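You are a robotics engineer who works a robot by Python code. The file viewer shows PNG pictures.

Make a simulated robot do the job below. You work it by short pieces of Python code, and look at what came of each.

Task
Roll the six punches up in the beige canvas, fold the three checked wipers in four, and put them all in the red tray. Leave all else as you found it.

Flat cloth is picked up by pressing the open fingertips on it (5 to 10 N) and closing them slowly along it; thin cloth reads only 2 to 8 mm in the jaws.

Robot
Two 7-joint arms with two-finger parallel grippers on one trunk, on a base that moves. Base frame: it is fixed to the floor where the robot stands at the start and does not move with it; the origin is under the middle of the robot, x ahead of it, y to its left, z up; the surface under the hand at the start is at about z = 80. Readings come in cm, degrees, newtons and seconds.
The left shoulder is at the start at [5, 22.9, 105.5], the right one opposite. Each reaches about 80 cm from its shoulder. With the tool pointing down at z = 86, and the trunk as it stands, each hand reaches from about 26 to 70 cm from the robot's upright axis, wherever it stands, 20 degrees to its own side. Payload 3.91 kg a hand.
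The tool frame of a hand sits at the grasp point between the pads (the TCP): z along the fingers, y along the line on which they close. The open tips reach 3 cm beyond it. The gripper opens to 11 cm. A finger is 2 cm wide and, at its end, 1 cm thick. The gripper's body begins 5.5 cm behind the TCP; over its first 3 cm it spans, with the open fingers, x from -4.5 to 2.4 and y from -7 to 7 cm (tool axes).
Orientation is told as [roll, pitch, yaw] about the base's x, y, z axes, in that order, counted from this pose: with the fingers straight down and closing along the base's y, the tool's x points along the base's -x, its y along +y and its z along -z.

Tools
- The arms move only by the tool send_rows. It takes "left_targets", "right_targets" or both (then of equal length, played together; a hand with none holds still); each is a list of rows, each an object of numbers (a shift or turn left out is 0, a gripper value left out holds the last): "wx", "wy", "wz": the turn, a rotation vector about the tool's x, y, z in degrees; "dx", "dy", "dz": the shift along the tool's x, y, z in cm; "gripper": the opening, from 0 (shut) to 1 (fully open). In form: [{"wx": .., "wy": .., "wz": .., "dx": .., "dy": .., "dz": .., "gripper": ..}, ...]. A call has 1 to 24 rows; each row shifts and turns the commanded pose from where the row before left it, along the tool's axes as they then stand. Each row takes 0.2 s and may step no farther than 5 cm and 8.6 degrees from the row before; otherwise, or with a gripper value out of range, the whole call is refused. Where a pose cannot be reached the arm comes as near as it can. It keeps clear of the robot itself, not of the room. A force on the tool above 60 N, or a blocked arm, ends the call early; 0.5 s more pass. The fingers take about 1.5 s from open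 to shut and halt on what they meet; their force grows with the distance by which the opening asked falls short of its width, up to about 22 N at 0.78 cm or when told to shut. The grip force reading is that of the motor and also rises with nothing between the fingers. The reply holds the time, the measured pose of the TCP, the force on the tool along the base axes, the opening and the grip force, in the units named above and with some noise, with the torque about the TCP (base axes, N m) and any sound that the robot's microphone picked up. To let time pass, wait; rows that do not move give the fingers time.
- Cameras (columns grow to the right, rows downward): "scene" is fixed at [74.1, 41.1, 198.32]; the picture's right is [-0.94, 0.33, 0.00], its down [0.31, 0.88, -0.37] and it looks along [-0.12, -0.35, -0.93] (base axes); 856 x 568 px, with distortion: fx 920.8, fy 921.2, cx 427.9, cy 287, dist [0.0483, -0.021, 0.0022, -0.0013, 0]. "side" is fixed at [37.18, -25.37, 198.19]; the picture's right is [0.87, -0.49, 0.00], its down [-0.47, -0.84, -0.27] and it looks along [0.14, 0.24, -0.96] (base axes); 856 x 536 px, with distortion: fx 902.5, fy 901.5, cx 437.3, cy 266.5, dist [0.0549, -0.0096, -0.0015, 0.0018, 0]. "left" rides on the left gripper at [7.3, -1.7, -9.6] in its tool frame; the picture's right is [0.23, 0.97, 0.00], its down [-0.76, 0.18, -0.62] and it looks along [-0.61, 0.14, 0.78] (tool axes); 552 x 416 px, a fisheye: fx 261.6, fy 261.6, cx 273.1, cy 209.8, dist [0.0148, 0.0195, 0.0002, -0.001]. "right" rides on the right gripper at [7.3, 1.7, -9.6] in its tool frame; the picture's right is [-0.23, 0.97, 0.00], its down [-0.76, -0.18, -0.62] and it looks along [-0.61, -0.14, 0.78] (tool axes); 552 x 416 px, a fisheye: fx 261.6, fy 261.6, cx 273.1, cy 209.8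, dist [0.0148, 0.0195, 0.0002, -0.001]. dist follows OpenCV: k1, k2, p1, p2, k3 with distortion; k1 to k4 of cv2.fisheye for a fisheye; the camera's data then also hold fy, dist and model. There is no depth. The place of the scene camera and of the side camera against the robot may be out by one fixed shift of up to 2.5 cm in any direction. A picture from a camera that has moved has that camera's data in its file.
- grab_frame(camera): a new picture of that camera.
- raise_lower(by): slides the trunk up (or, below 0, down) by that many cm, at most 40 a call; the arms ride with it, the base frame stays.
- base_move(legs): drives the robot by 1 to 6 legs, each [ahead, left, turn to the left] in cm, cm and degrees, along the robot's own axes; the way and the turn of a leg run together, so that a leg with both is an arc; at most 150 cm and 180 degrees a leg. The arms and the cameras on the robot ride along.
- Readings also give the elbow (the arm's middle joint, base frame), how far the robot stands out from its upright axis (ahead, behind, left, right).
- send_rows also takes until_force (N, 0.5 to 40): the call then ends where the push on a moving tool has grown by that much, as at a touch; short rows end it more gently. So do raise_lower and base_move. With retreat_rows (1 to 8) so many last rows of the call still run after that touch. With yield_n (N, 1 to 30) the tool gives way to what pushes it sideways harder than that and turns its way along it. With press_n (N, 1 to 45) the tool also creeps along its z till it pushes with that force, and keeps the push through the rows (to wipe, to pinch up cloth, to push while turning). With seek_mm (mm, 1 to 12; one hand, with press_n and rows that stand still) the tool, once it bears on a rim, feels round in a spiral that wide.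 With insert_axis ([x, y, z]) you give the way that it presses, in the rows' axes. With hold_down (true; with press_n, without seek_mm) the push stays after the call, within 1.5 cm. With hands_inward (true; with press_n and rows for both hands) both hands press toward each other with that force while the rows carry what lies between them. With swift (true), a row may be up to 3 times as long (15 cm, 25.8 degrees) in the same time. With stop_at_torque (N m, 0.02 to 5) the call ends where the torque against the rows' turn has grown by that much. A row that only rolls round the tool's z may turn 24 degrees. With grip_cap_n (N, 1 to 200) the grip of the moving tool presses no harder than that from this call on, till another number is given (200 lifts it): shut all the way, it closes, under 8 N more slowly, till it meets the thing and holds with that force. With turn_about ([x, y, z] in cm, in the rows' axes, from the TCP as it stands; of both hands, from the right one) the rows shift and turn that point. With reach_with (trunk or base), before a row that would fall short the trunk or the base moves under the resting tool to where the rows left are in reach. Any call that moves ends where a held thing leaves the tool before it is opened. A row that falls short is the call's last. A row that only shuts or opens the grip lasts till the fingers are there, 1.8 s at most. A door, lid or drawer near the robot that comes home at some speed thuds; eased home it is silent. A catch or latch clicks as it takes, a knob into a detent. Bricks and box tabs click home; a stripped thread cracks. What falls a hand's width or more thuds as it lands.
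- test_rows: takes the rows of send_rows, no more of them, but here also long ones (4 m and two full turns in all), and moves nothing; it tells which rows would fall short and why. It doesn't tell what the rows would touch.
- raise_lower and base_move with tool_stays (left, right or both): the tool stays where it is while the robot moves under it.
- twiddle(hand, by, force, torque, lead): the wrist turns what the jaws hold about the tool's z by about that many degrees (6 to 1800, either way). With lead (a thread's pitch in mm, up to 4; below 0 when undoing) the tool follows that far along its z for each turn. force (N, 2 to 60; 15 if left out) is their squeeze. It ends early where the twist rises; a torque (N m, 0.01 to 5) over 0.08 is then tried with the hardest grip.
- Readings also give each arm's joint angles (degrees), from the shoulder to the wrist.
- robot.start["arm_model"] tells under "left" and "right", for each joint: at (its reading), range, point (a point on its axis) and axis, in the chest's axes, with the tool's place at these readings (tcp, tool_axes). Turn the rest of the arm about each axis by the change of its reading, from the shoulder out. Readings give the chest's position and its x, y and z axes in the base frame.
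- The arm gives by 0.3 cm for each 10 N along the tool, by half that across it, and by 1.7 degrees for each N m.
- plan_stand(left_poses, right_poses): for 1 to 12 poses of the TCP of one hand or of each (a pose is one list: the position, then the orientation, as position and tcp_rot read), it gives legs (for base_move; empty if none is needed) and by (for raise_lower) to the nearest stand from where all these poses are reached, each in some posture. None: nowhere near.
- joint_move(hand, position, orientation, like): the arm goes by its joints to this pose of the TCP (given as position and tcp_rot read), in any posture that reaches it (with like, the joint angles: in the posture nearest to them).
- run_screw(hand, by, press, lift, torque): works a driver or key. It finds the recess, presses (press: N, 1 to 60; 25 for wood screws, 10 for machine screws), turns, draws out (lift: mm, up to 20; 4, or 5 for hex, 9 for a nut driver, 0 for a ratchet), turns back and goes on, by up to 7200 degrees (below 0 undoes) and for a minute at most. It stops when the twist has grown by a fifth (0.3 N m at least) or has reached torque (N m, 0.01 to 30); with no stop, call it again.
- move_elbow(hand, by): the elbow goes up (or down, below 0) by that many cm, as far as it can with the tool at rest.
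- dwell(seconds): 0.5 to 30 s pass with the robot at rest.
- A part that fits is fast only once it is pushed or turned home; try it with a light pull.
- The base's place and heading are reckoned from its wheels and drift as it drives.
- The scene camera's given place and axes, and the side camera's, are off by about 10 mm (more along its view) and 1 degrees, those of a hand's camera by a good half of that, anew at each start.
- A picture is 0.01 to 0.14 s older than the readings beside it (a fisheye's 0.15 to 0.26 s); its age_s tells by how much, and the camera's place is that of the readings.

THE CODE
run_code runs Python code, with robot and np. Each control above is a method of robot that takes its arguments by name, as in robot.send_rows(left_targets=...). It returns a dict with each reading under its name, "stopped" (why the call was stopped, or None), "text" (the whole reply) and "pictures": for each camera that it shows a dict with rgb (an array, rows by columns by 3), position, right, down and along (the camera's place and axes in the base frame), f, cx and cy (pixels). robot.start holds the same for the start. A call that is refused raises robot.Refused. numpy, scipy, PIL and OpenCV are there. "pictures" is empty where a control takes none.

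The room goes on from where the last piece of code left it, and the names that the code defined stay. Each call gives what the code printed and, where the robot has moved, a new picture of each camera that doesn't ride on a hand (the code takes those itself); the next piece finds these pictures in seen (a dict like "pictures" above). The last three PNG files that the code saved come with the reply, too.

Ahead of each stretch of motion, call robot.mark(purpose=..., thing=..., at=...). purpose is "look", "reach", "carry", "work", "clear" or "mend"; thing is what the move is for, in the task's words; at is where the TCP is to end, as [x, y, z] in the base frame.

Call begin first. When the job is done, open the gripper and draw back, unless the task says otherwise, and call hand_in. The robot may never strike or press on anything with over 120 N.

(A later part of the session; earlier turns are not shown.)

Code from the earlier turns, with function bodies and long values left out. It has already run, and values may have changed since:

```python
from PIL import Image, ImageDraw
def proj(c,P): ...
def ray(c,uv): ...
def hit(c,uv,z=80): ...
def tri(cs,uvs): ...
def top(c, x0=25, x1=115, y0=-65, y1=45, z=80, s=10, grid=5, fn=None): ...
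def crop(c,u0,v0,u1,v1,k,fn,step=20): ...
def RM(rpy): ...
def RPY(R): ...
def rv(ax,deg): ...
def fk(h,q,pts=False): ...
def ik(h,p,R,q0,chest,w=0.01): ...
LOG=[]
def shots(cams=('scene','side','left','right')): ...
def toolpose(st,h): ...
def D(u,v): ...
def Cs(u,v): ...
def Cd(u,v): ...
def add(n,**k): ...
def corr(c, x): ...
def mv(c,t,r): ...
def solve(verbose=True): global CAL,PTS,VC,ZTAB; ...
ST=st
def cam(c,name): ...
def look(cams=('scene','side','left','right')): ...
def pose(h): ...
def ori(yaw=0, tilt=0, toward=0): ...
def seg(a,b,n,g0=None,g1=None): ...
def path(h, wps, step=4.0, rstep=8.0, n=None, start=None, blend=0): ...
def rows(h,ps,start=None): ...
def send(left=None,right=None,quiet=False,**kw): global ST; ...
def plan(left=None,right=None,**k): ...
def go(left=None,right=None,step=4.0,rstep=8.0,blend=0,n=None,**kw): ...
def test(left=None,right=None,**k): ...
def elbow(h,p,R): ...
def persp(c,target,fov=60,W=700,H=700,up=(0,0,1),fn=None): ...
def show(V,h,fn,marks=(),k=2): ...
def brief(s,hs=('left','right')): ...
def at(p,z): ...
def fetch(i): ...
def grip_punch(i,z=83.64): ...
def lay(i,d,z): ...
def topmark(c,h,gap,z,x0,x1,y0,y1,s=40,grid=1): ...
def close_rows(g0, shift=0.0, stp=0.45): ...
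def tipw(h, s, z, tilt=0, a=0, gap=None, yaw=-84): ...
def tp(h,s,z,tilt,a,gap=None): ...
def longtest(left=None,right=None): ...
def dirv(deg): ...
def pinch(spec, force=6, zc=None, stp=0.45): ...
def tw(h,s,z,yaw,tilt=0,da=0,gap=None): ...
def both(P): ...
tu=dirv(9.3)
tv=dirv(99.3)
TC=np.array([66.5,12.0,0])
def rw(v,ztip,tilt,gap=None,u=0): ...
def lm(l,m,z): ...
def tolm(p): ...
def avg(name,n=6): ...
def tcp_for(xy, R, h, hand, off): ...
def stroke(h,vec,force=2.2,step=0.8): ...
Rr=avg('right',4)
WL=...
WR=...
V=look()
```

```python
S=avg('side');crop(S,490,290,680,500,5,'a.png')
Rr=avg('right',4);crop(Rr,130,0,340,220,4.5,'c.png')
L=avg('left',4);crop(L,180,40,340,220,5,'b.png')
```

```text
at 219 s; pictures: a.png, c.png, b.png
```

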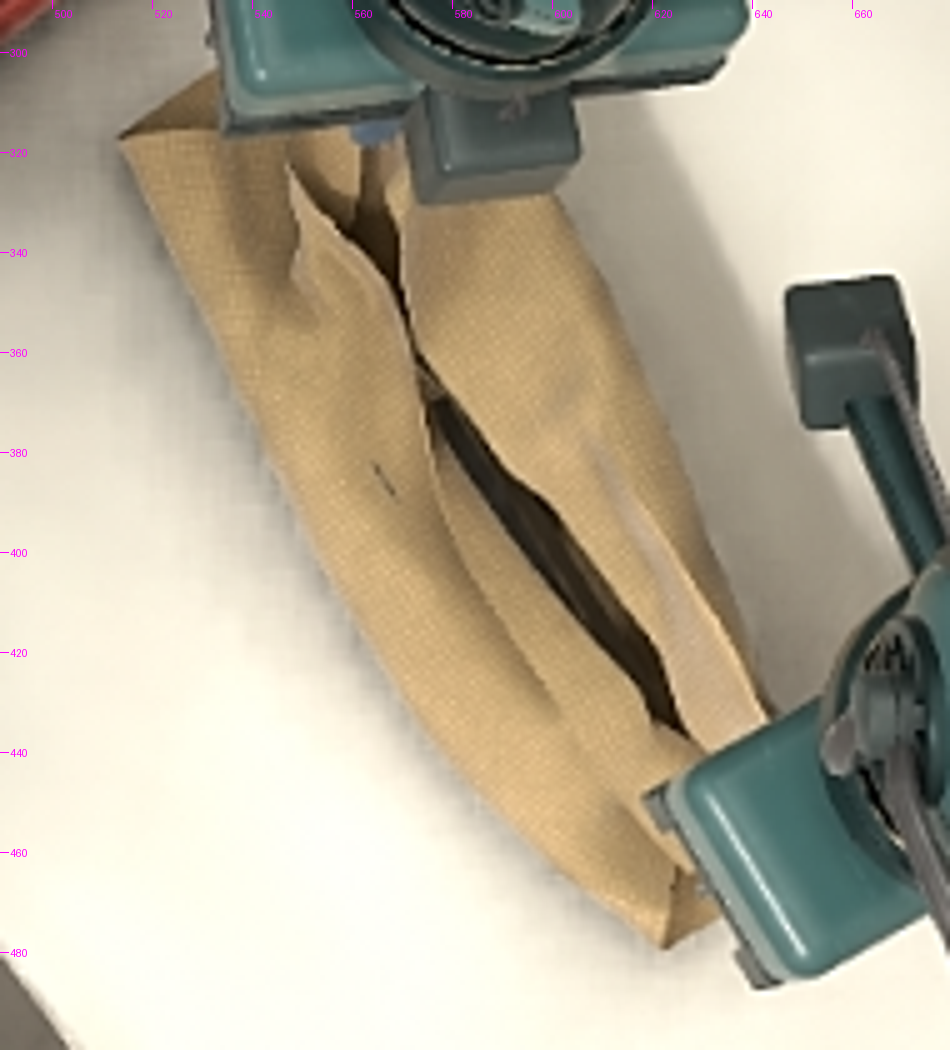

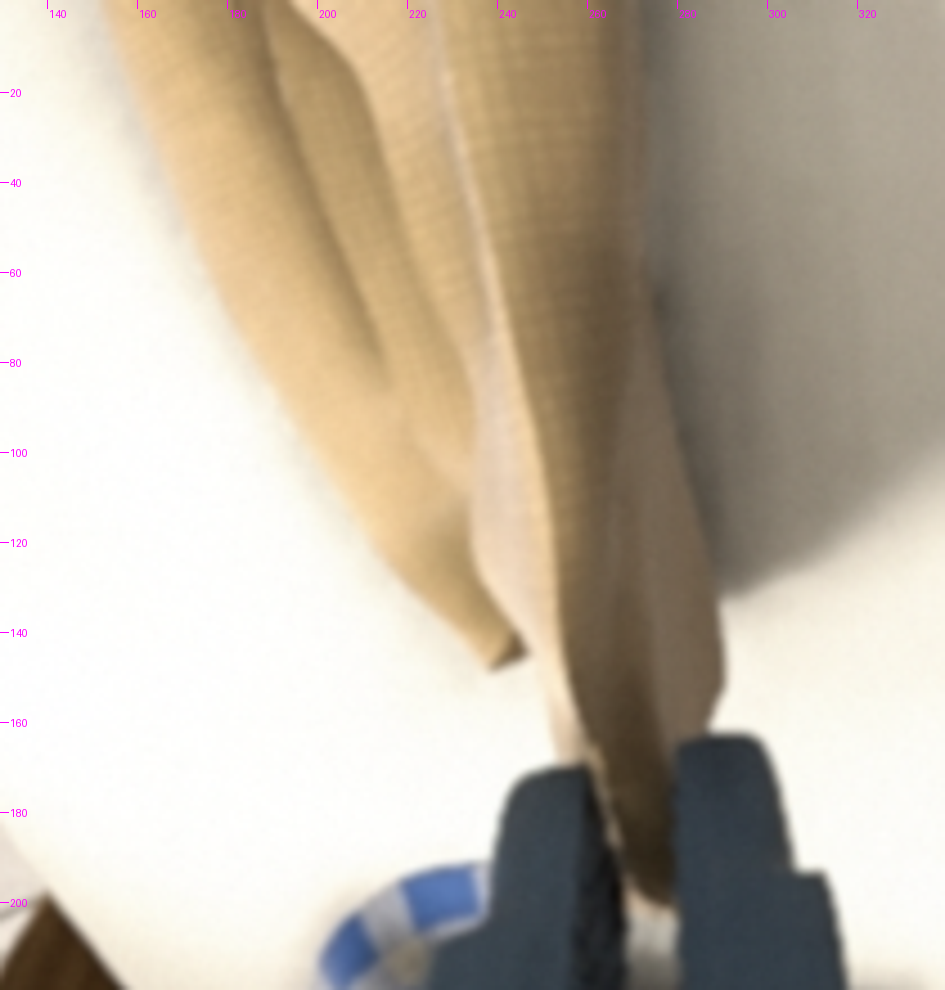

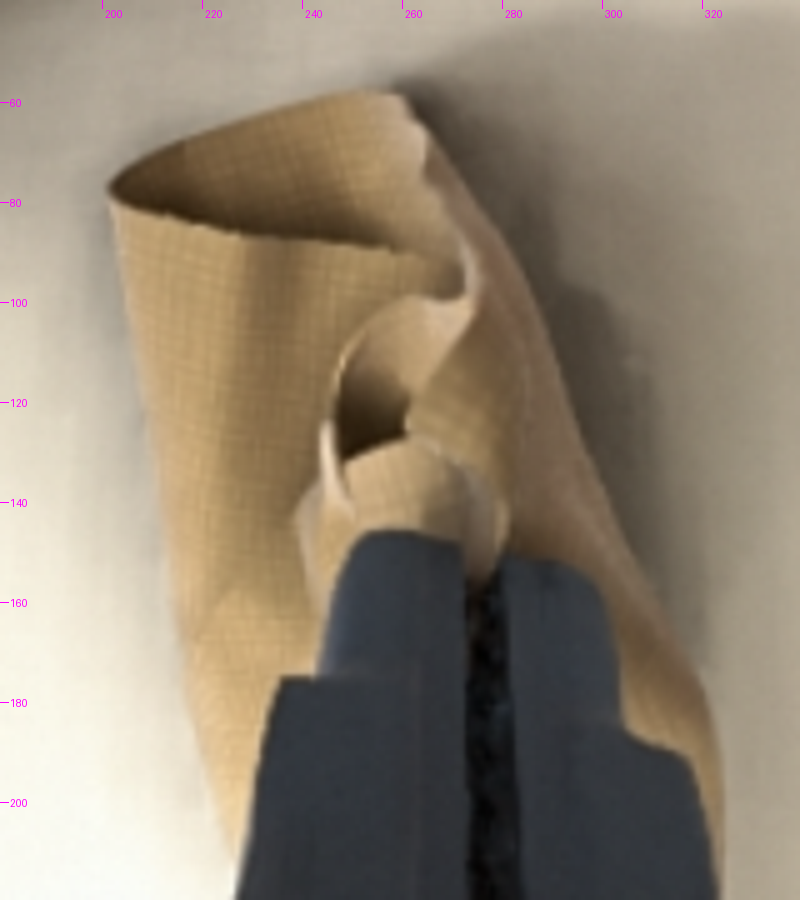

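```python
arc=[(60.0,9.5),(56.6,7.4),(54.8,4.4)]
WL=[(np.array([x+0.2,-8.4,83.3+h]),ori(y)) for (x,h),y in zip(arc,(-120,-126,-128))]
WR=[(np.array([x,-28.3,82.9+h]),ori(-91)) for x,h in arc]
go(left=WL,right=WR,step=1.3,rstep=7,blend=0.4)
V=look();show(V,'left','b.png');show(V,'right','c.png')
S=avg('side');crop(S,430,280,680,520,4,'a.png')
```

```text
l [55.04 -8.39 87.7 ] [   0.     0.1 -127.9] F [ 0.  -0.3  0.2] gap 0.18 gf 22.1 elb [ 52.  22. 106.]
  r [ 54.82 -28.32  87.3 ] [ -0.3  -0.3 -91.1] F [ 0.6  0.1 -0.2] gap 0.85 gf 6.8 elb [ 47. -56. 114.]
at 222 s; pictures: scene, side, b.png, c.png, a.png
```

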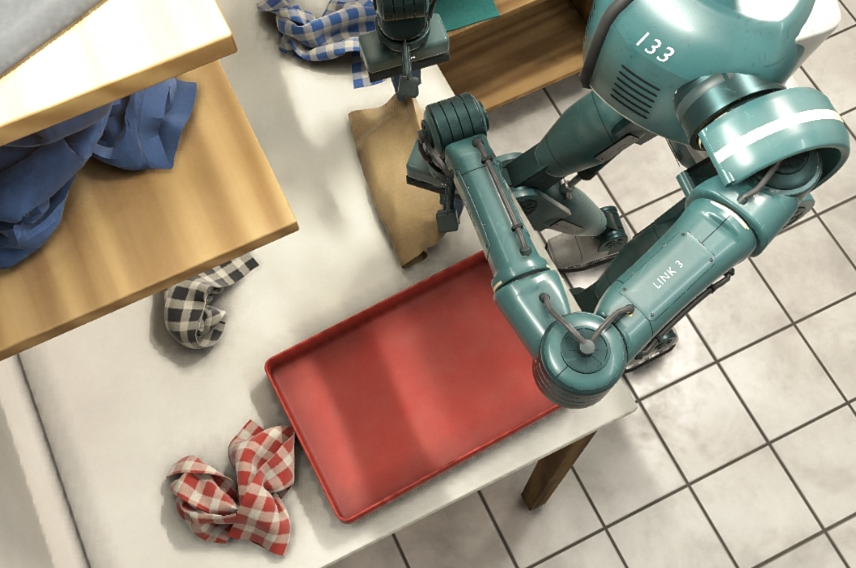

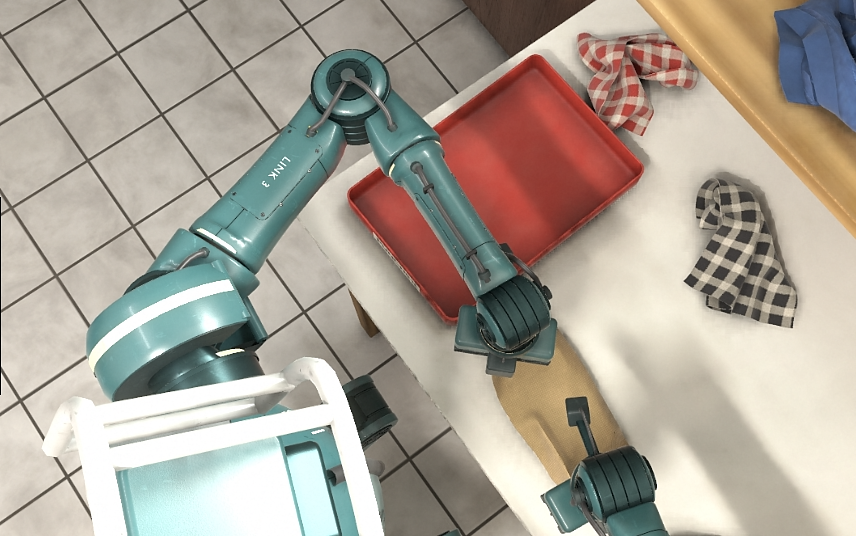

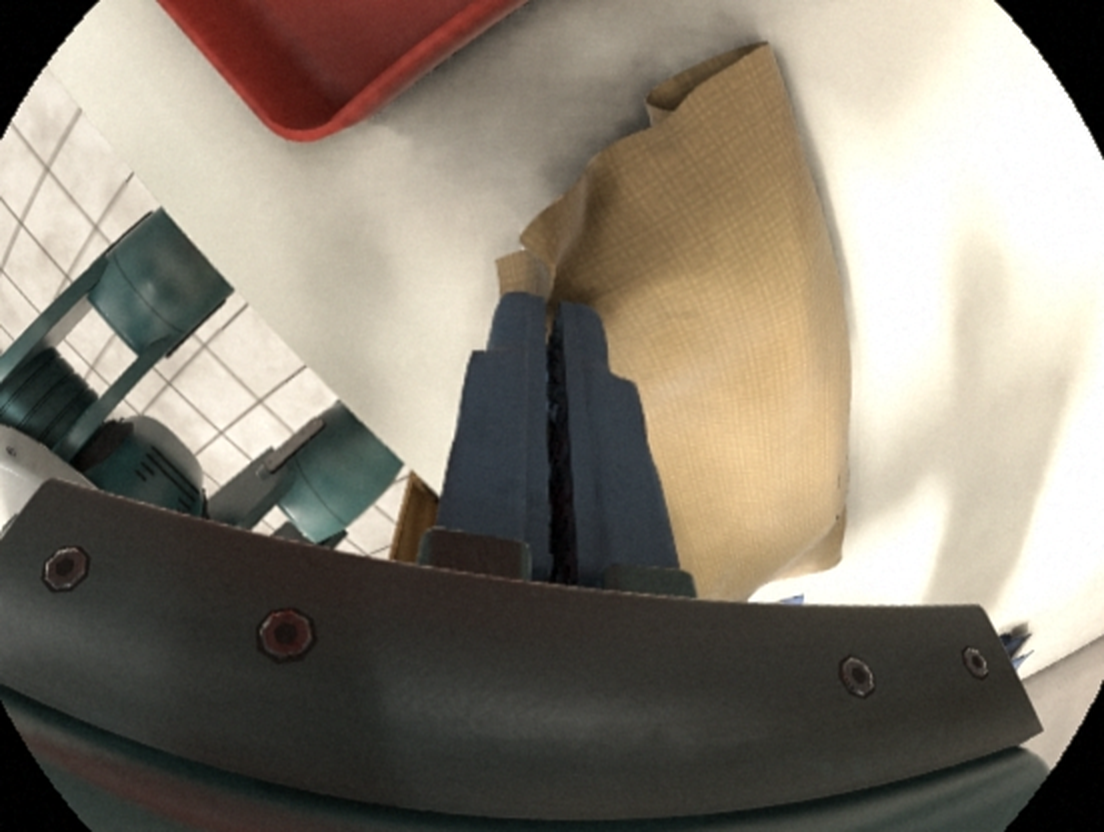

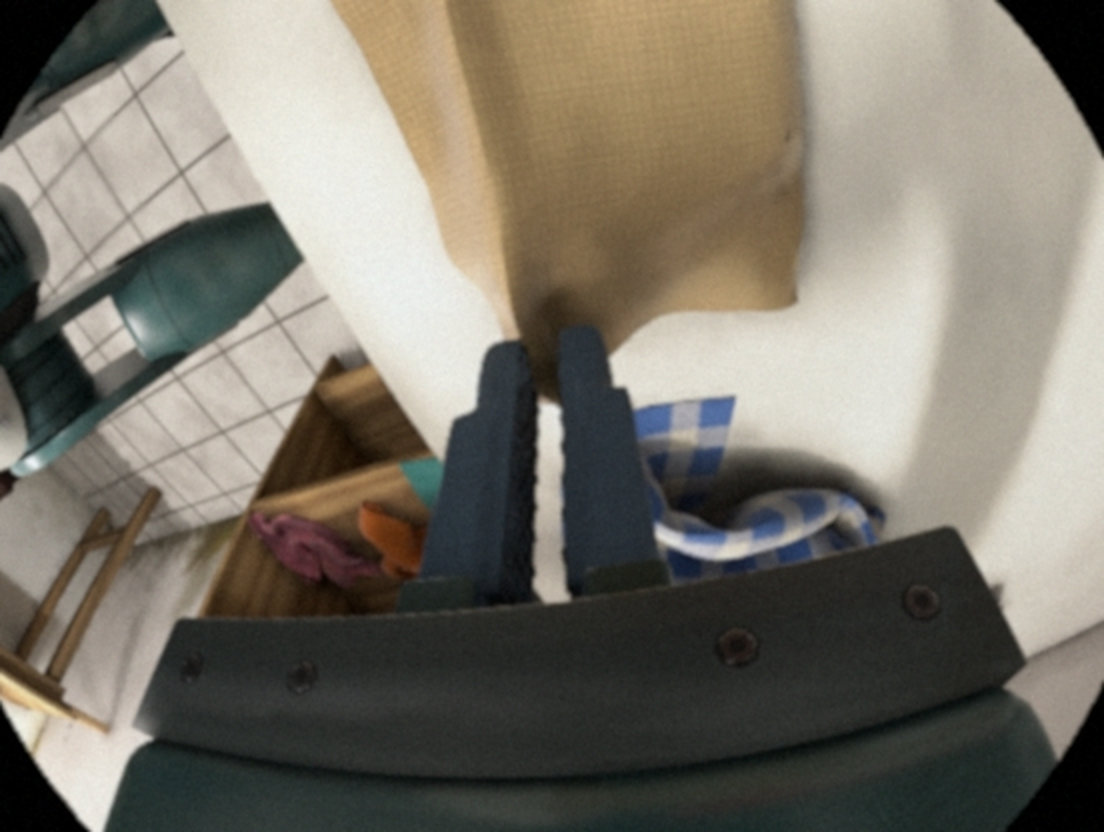

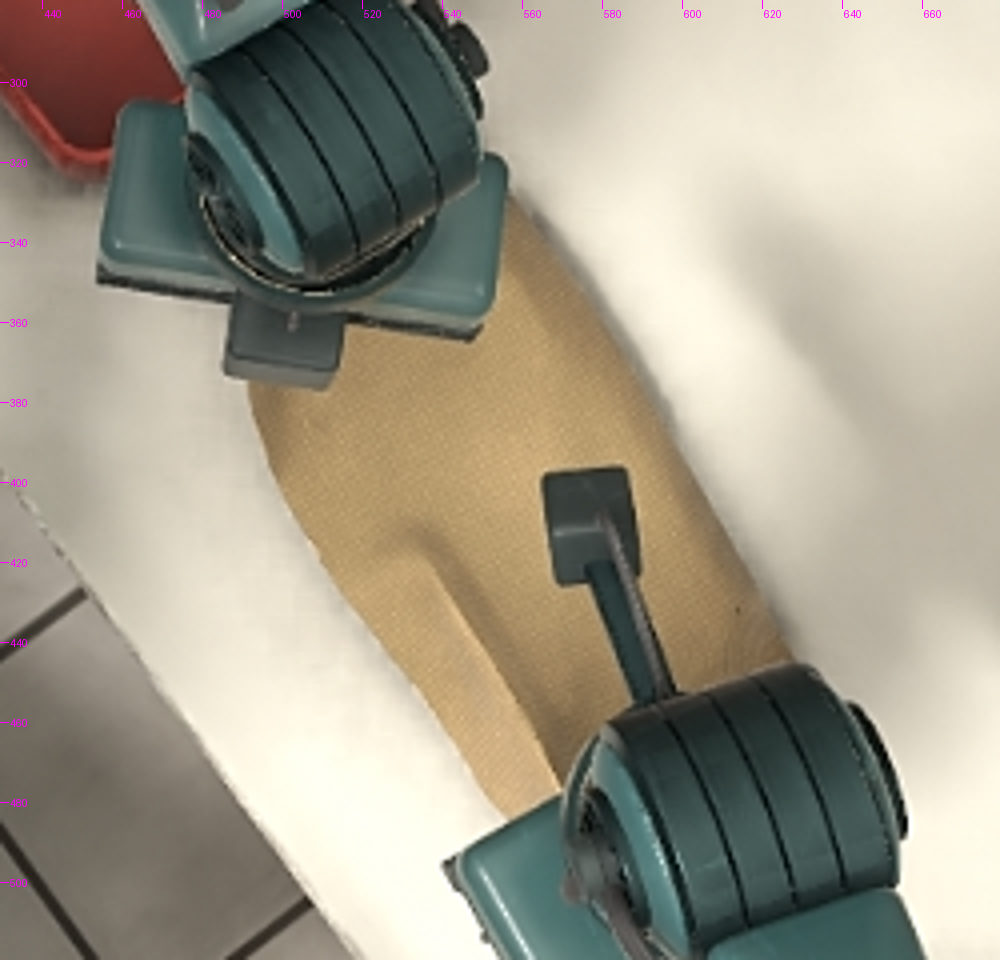

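```python
go(left=[(np.array([54.7,-8.3,83.3+2.6]),ori(-128)),(np.array([55.3,-8.3,83.3+0.8]),ori(-128))],right=[(np.array([55.0,-28.3,82.9+2.6]),ori(-91)),(np.array([55.9,-28.3,82.9+0.9]),ori(-91))],step=0.9,blend=0.4)
robot.mark(purpose='clear',thing='canvas',at=[58,-6.5,89])
send(left=[{'gripper':2.4/11},{}],right=[{'gripper':2.4/11},{}],quiet=True)
p,R=pose('left');q,Q=pose('right')
go(left=[(p+[0,0.2,3.2],R,2.4),(np.array([59.5,-4.5,89.5]),ori(-92),7.6)],right=[(q+[0,-0.2,3.2],Q,2.4),(np.array([59.5,-30,89.2]),ori(-91),7.6)],step=2,blend=0.5)
V=look();show(V,'left','b.png');show(V,'right','c.png')
a=top(V['side'],46,74,-36,0,z=80.3,s=20,grid=2);b=top(V['scene'],46,74,-36,0,z=80.3,s=20,grid=2)
Image.fromarray(np.hstack([a,b])).save('a.png')
```

```text
l [55.28 -8.33 84.09] [   0.     0.1 -127.9] F [0.3 0.2 0. ] gap 0.18 gf 22.1 elb [ 52.  22. 104.]
  r [ 55.88 -28.26  83.82] [ -0.2   0.1 -91.1] F [0.1 0.  0. ] gap 0.85 gf 6.4 elb [ 48. -56. 113.]
  l [59.5  -4.45 89.51] [  0.1  -0.3 -92. ] F [ 0.2 -0.2  0.1] gap 7.62 gf 0.1 elb [ 50.  24. 107.]
  r [ 59.6  -30.05  89.18] [ -0.2   0.3 -91.1] F [ 0.4  0.  -0.1] gap 7.55 gf 0.2 elb [ 47. -57. 114.]
at 226 s; pictures: scene, side, b.png, c.png, a.png
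```

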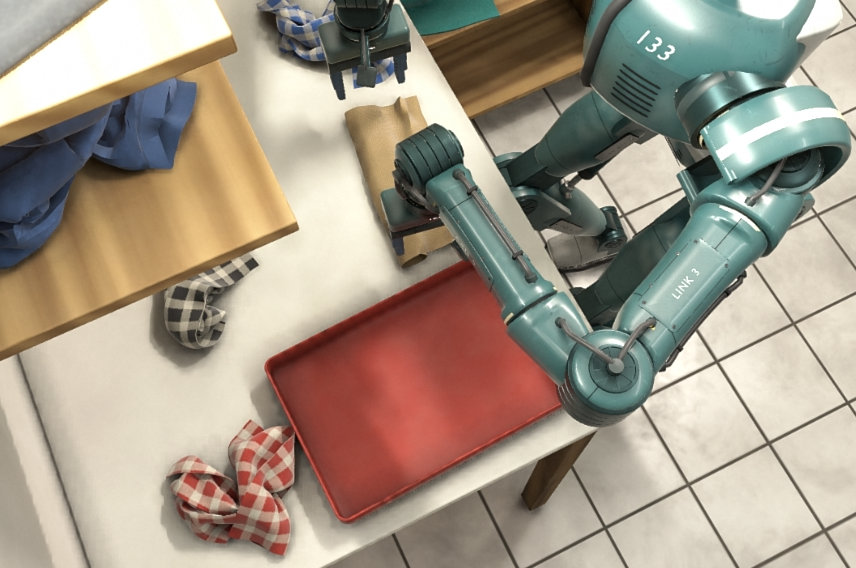

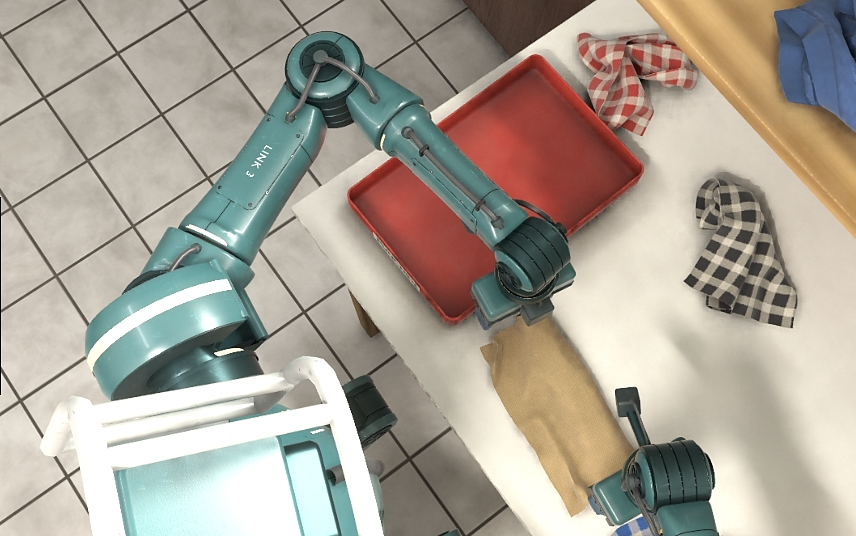

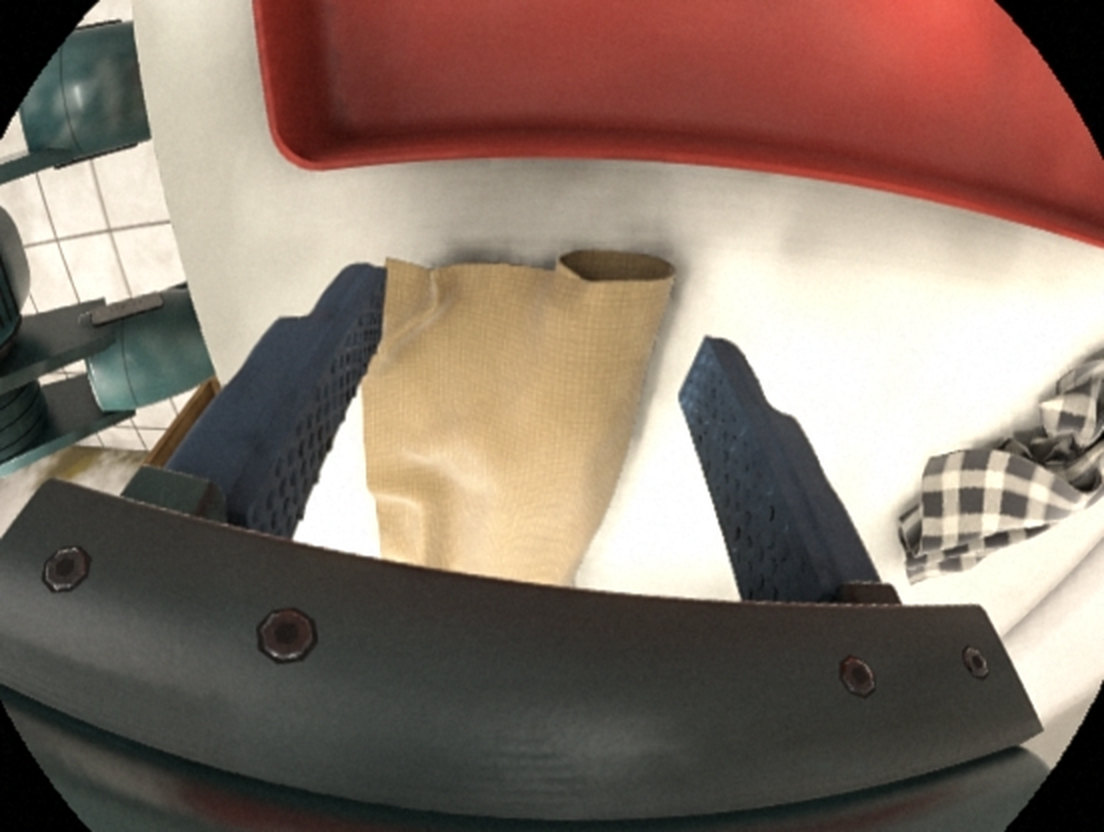

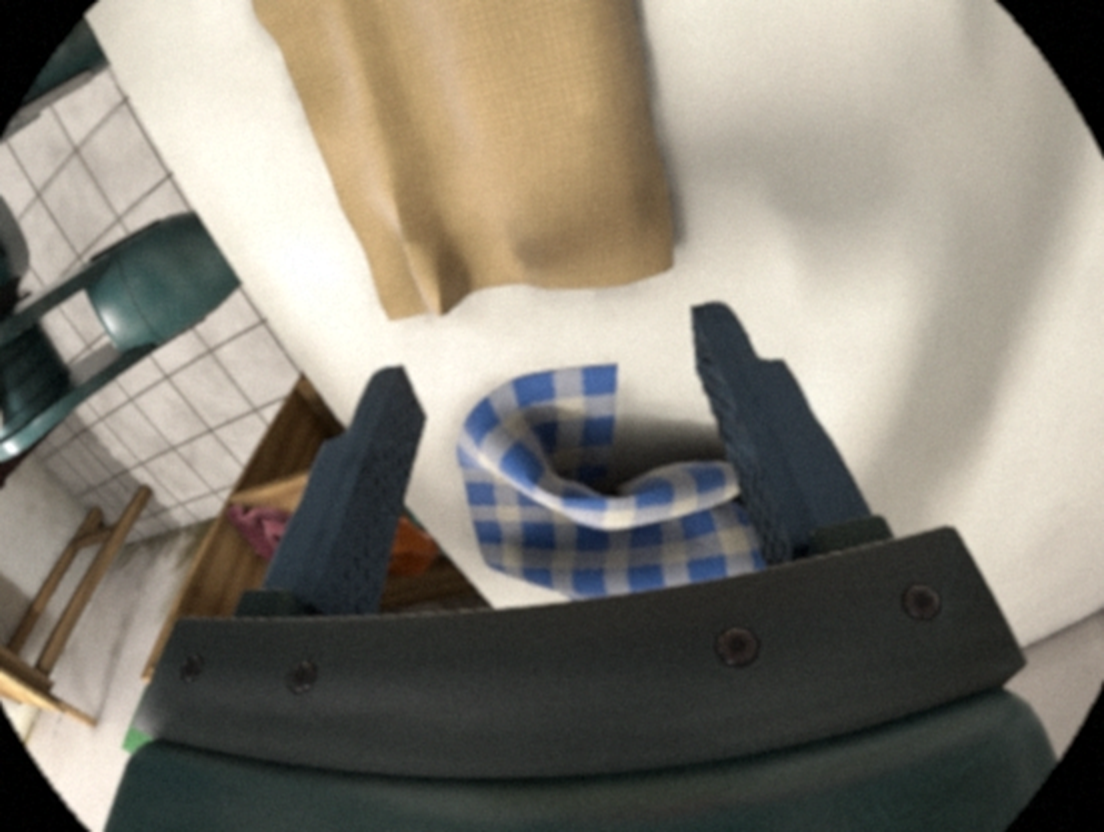

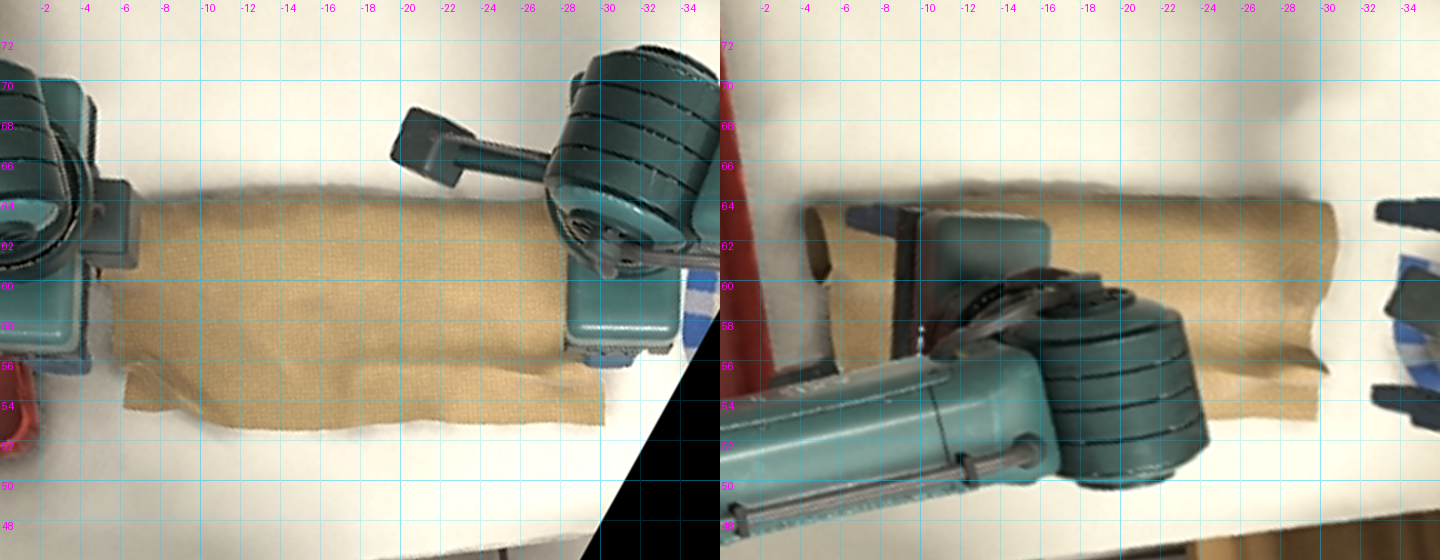

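```python
print(TC,tu,tv)
def pair(c,ang,half,h,hl=None):
    # c: centre xy; ang: heading from the right hand to the left hand
    d=dirv(ang)[:2];c=np.array(c[:2],float)
    return (at(c+d*half,83.3+h),ori(ang-180)),(at(c-d*half,82.9+h),ori(ang-180))
CT=lambda u,v:(np.array(TC[:2])+u*np.array(tu[:2])+v*np.array(tv[:2]))
seq=[((61.2,-17.2),90,10.2,0),((61.2,-17.2),90,9.3,6.5),((65,-10),45,9.3,7),(CT(0,-14),9.3,9.3,7),(CT(0,-7.3),9.3,9.3,6),(CT(0,-6.5),9.3,9.3,1.5)]
P=[pair(*s) for s in seq]
for p in P: print(p[0][0].round(1),p[1][0].round(1))
longtest(left=[p[0] for p in P],right=[p[1] for p in P])
```

```text
[66.5 12.   0. ] [0.99 0.16 0.  ] [-0.16  0.99  0.  ]
[61.2 -7.  83.3] [ 61.2 -27.4  82.9]
[61.2 -7.9 89.8] [ 61.2 -26.5  89.4]
[71.6 -3.4 90.3] [ 58.4 -16.6  89.9]
[77.9 -0.3 90.3] [59.6 -3.3 89.9]
[76.9  6.3 89.3] [58.5  3.3 88.9]
[76.7  7.1 84.8] [58.4  4.1 84.4]
every row is in reach
at 226 s; pictures: scene, side
```

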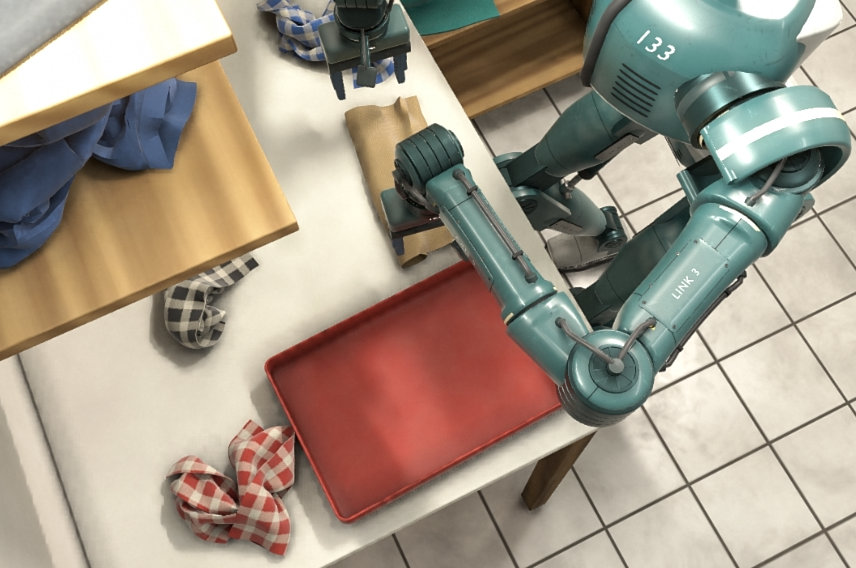

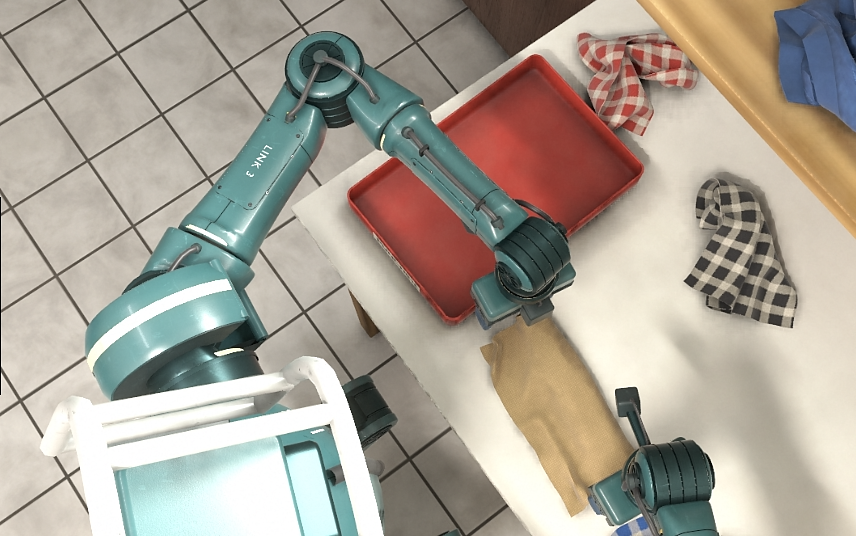

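```python
PL=np.array([61.5,-7.1]);PR=np.array([61.3,-27.45]);RL=ori(-90);RR=ori(-90)
robot.mark(purpose='reach',thing='both ends of the canvas roll',at=[61.5,-7.1,83.35])
go(left=[(at(PL,86.6),RL,7.2)],right=[(at(PR,86.2),RR,7.2)],step=1.8)
V=look()
a=topmark(V['left'],'left',7.2,80.2,52,70,-16,2,s=36,grid=2)
b=topmark(V['right'],'right',7.2,80.2,52,70,-34,-16,s=36,grid=2)
Image.fromarray(np.hstack([a,b])).save('a.png');show(V,'left','b.png')
```

```text
l [61.48 -7.11 86.59] [ -0.4   0.  -90.1] F [ 0.1 -0.1 -0.1] gap 7.22 gf 0.1 elb [ 52.  21. 105.]
  r [ 61.24 -27.38  86.18] [  0.2  -0.1 -90.1] F [0. 0. 0.] gap 7.18 gf 0.1 elb [ 49. -54. 113.]
at 227 s; pictures: scene, side, a.png, b.png
```

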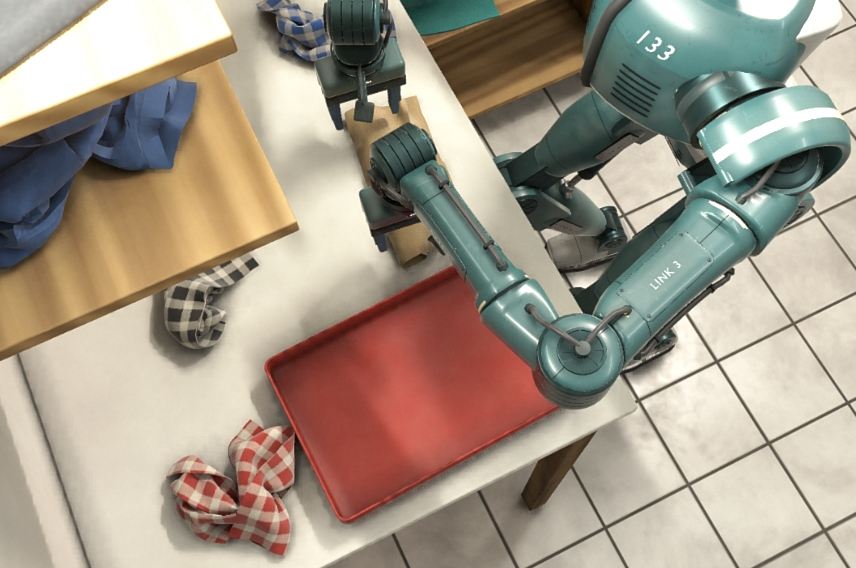

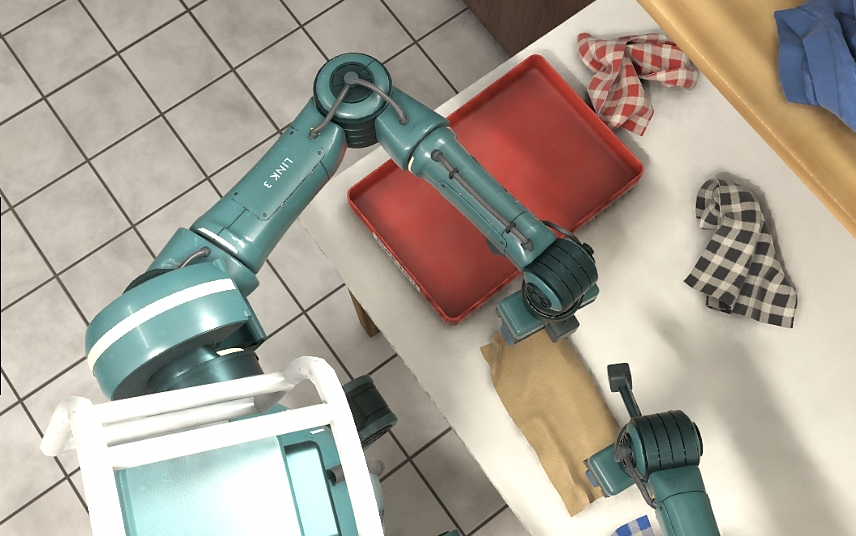

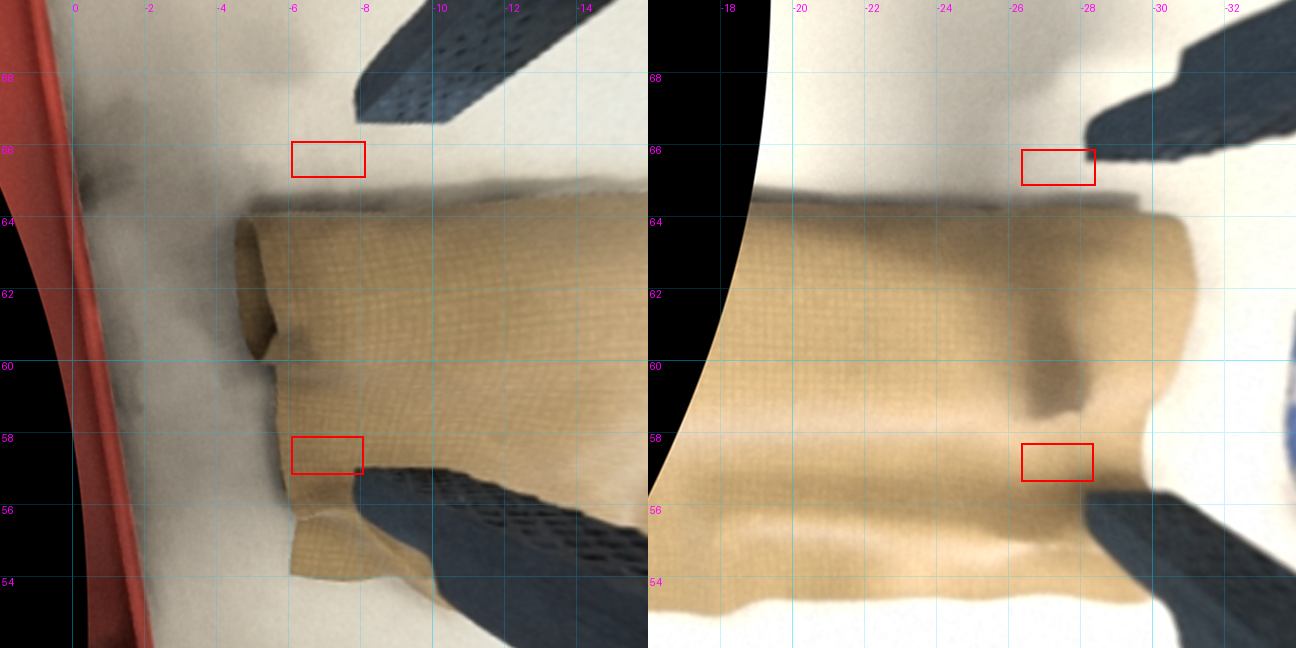

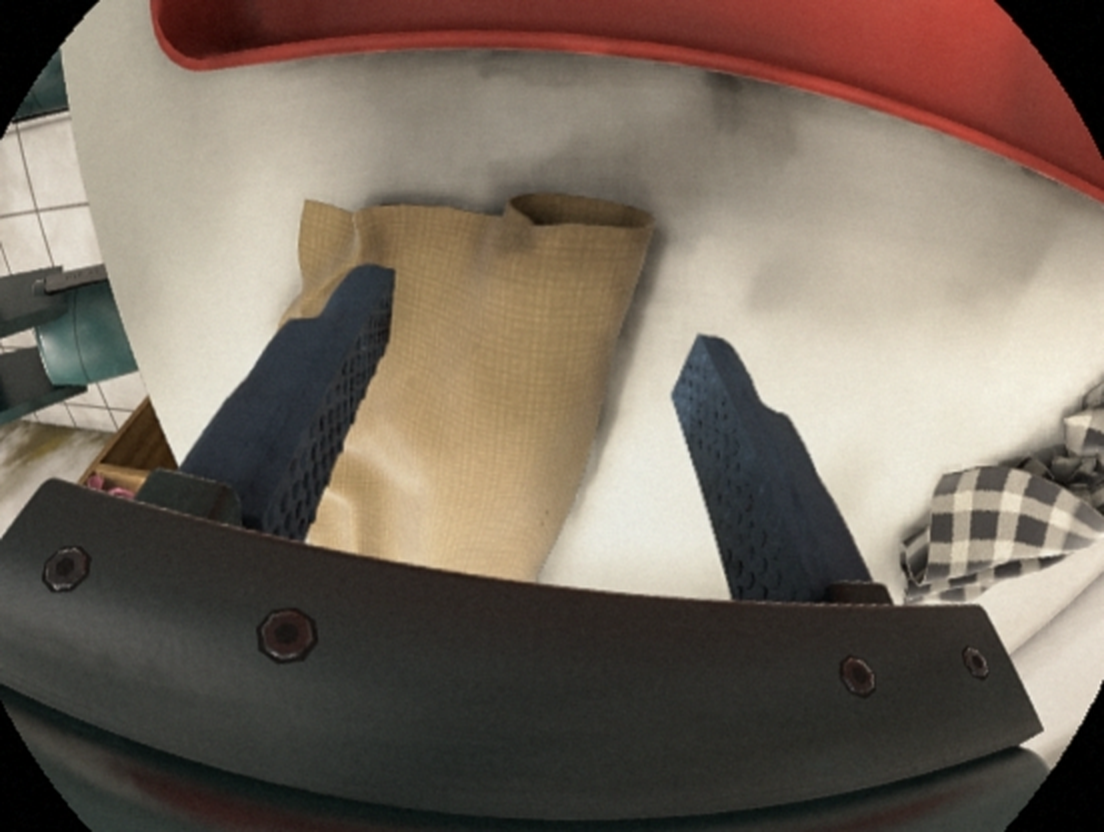

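```python
pinch({'left':(np.array([61.6,-7.25]),RL,7.2,np.array([0,-0.25,0])),'right':(np.array([61.35,-27.35]),RR,7.2,np.array([0,0.5,0]))},force=4.5,stp=0.55)
V=look();show(V,'left','b.png');show(V,'right','c.png')
S=avg('side');crop(S,460,290,680,520,4,'a.png')
```

```text
l [61.66 -7.23 83.29] [  0.1  -0.1 -90.1] F [0.2 0.  0.8] gap 7.22 gf 0.1 elb [ 52.  21. 103.]
  r [ 61.36 -27.36  82.9 ] [ -0.2   0.1 -89.6] F [ 0.2 -0.1  1.6] gap 7.18 gf 0.0 elb [ 50. -54. 111.]
  l [61.61 -7.51 83.29] [  0.3   0.  -90.3] F [-0.3  0.6  4.1] gap 0.89 gf 6.7 elb [ 52.  21. 103.]
  r [ 61.32 -26.92  82.87] [ -0.2   0.2 -89.6] F [-0.1 -0.8  4.7] gap 0.85 gf 3.2 elb [ 50. -53. 111.]
at 241 s; pictures: scene, side, b.png, c.png, a.png
```

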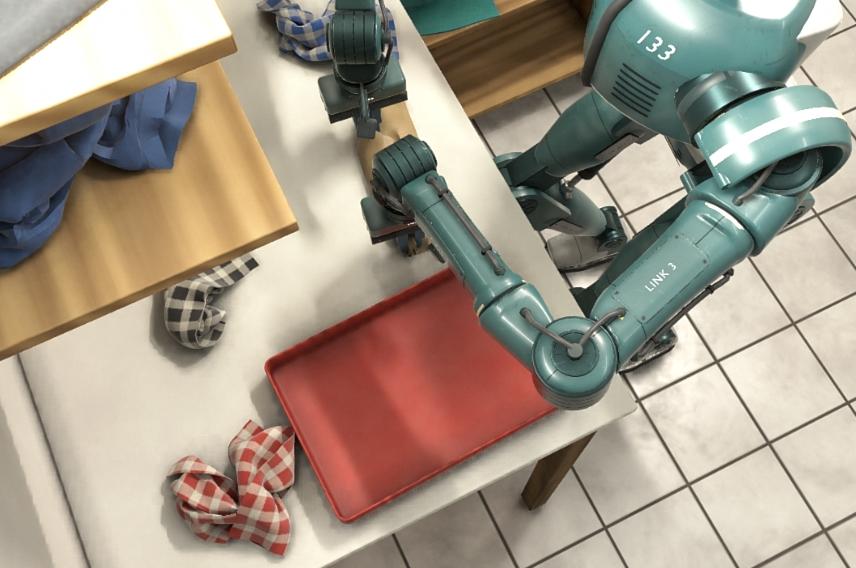

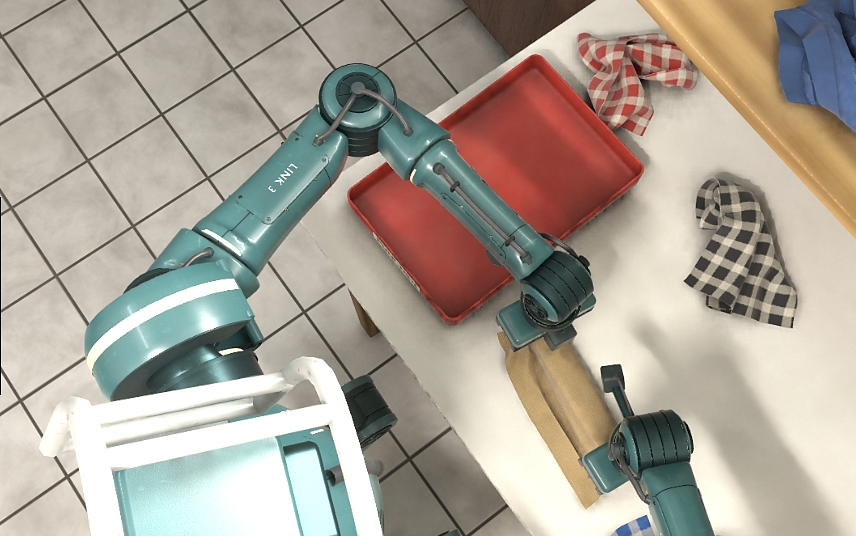

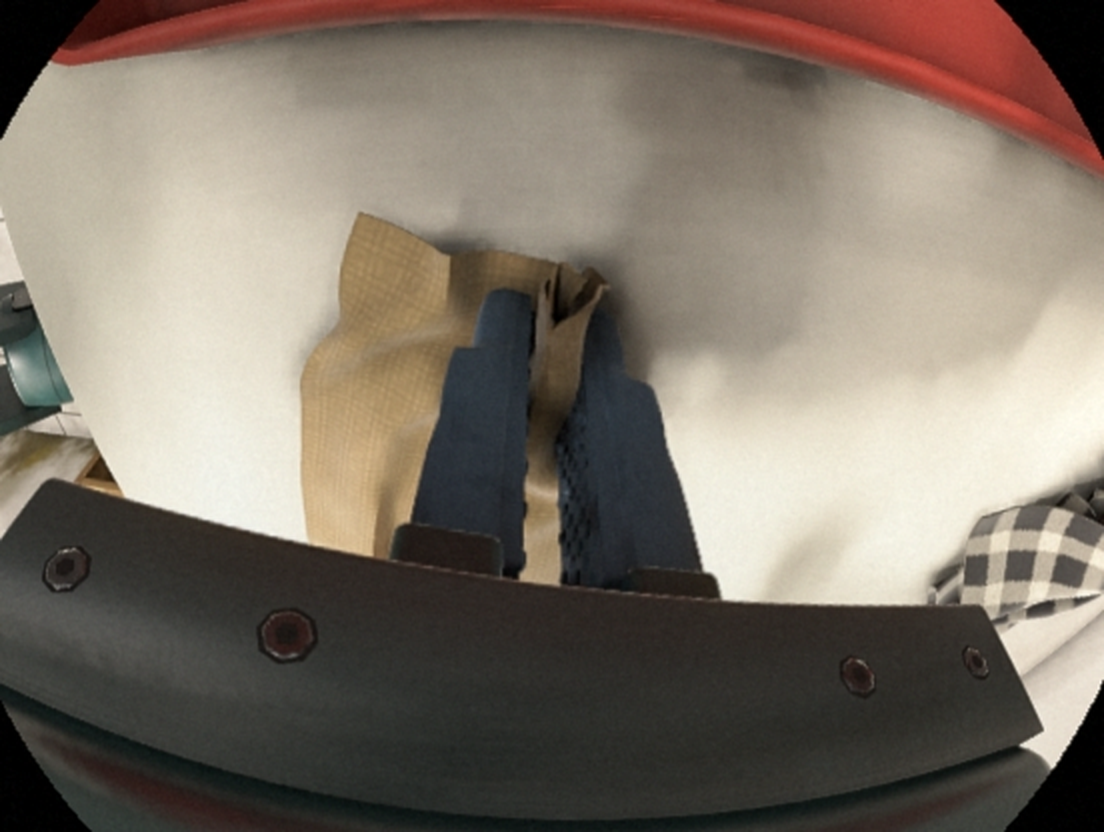

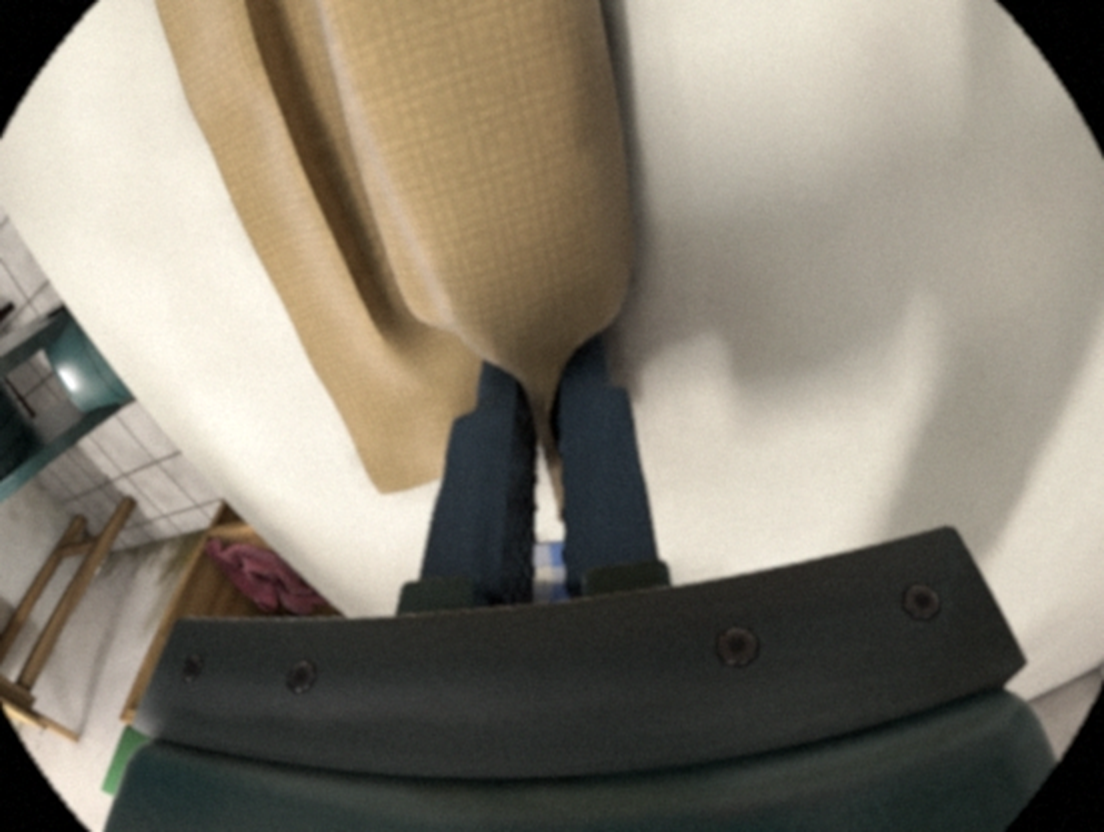

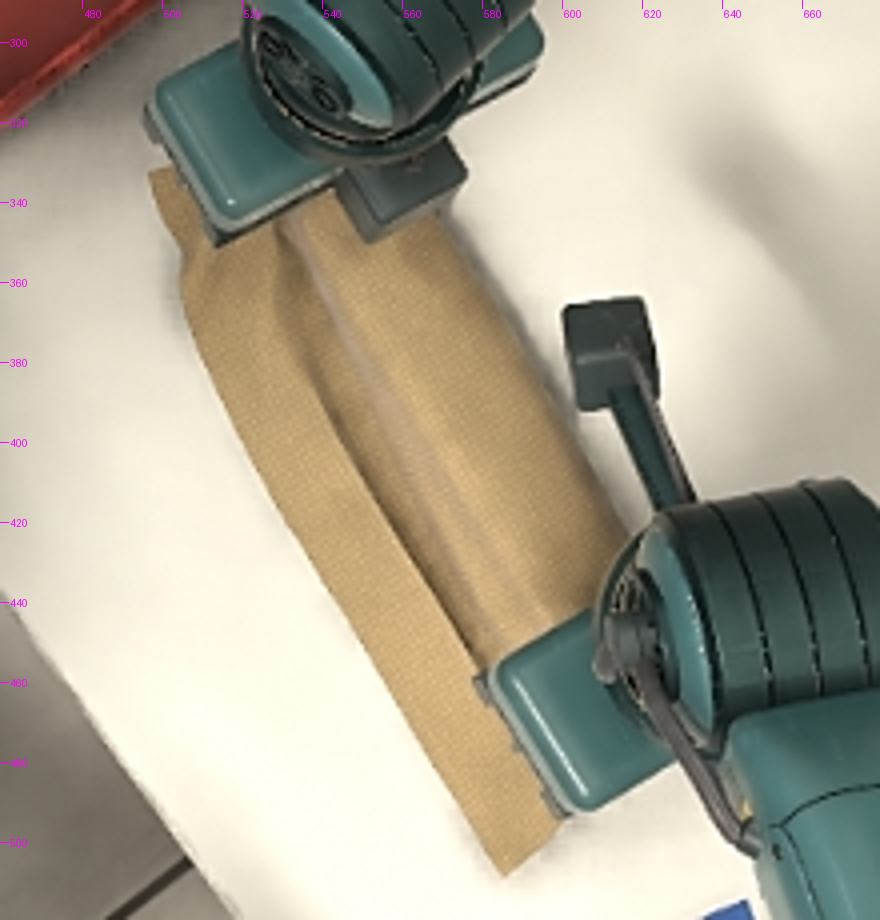

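```python
send(left=[{'gripper':0.0,'dz':-0.12},{},{}],right=[{'gripper':0.0,'dz':-0.12},{},{}],grip_cap_n=200)
print([ (k,ST[k]) for k in ST if 'grip' in k or 'gap' in k])
```

```text
l [61.6  -7.51 83.29] [  0.2  -0.1 -90.3] F [0.1 0.1 2.1] gap 0.89 gf 7.1 elb [ 52.  21. 103.]
  r [ 61.31 -26.92  82.87] [ -0.2   0.2 -89.6] F [ 0.3 -0.3  2.7] gap 0.81 gf 3.0 elb [ 50. -53. 111.]
[('left_finger_gap', 0.89), ('left_gripper_force', 7.1), ('right_finger_gap', 0.81), ('right_gripper_force', 3.0)]
at 242 s; pictures: scene, side
```

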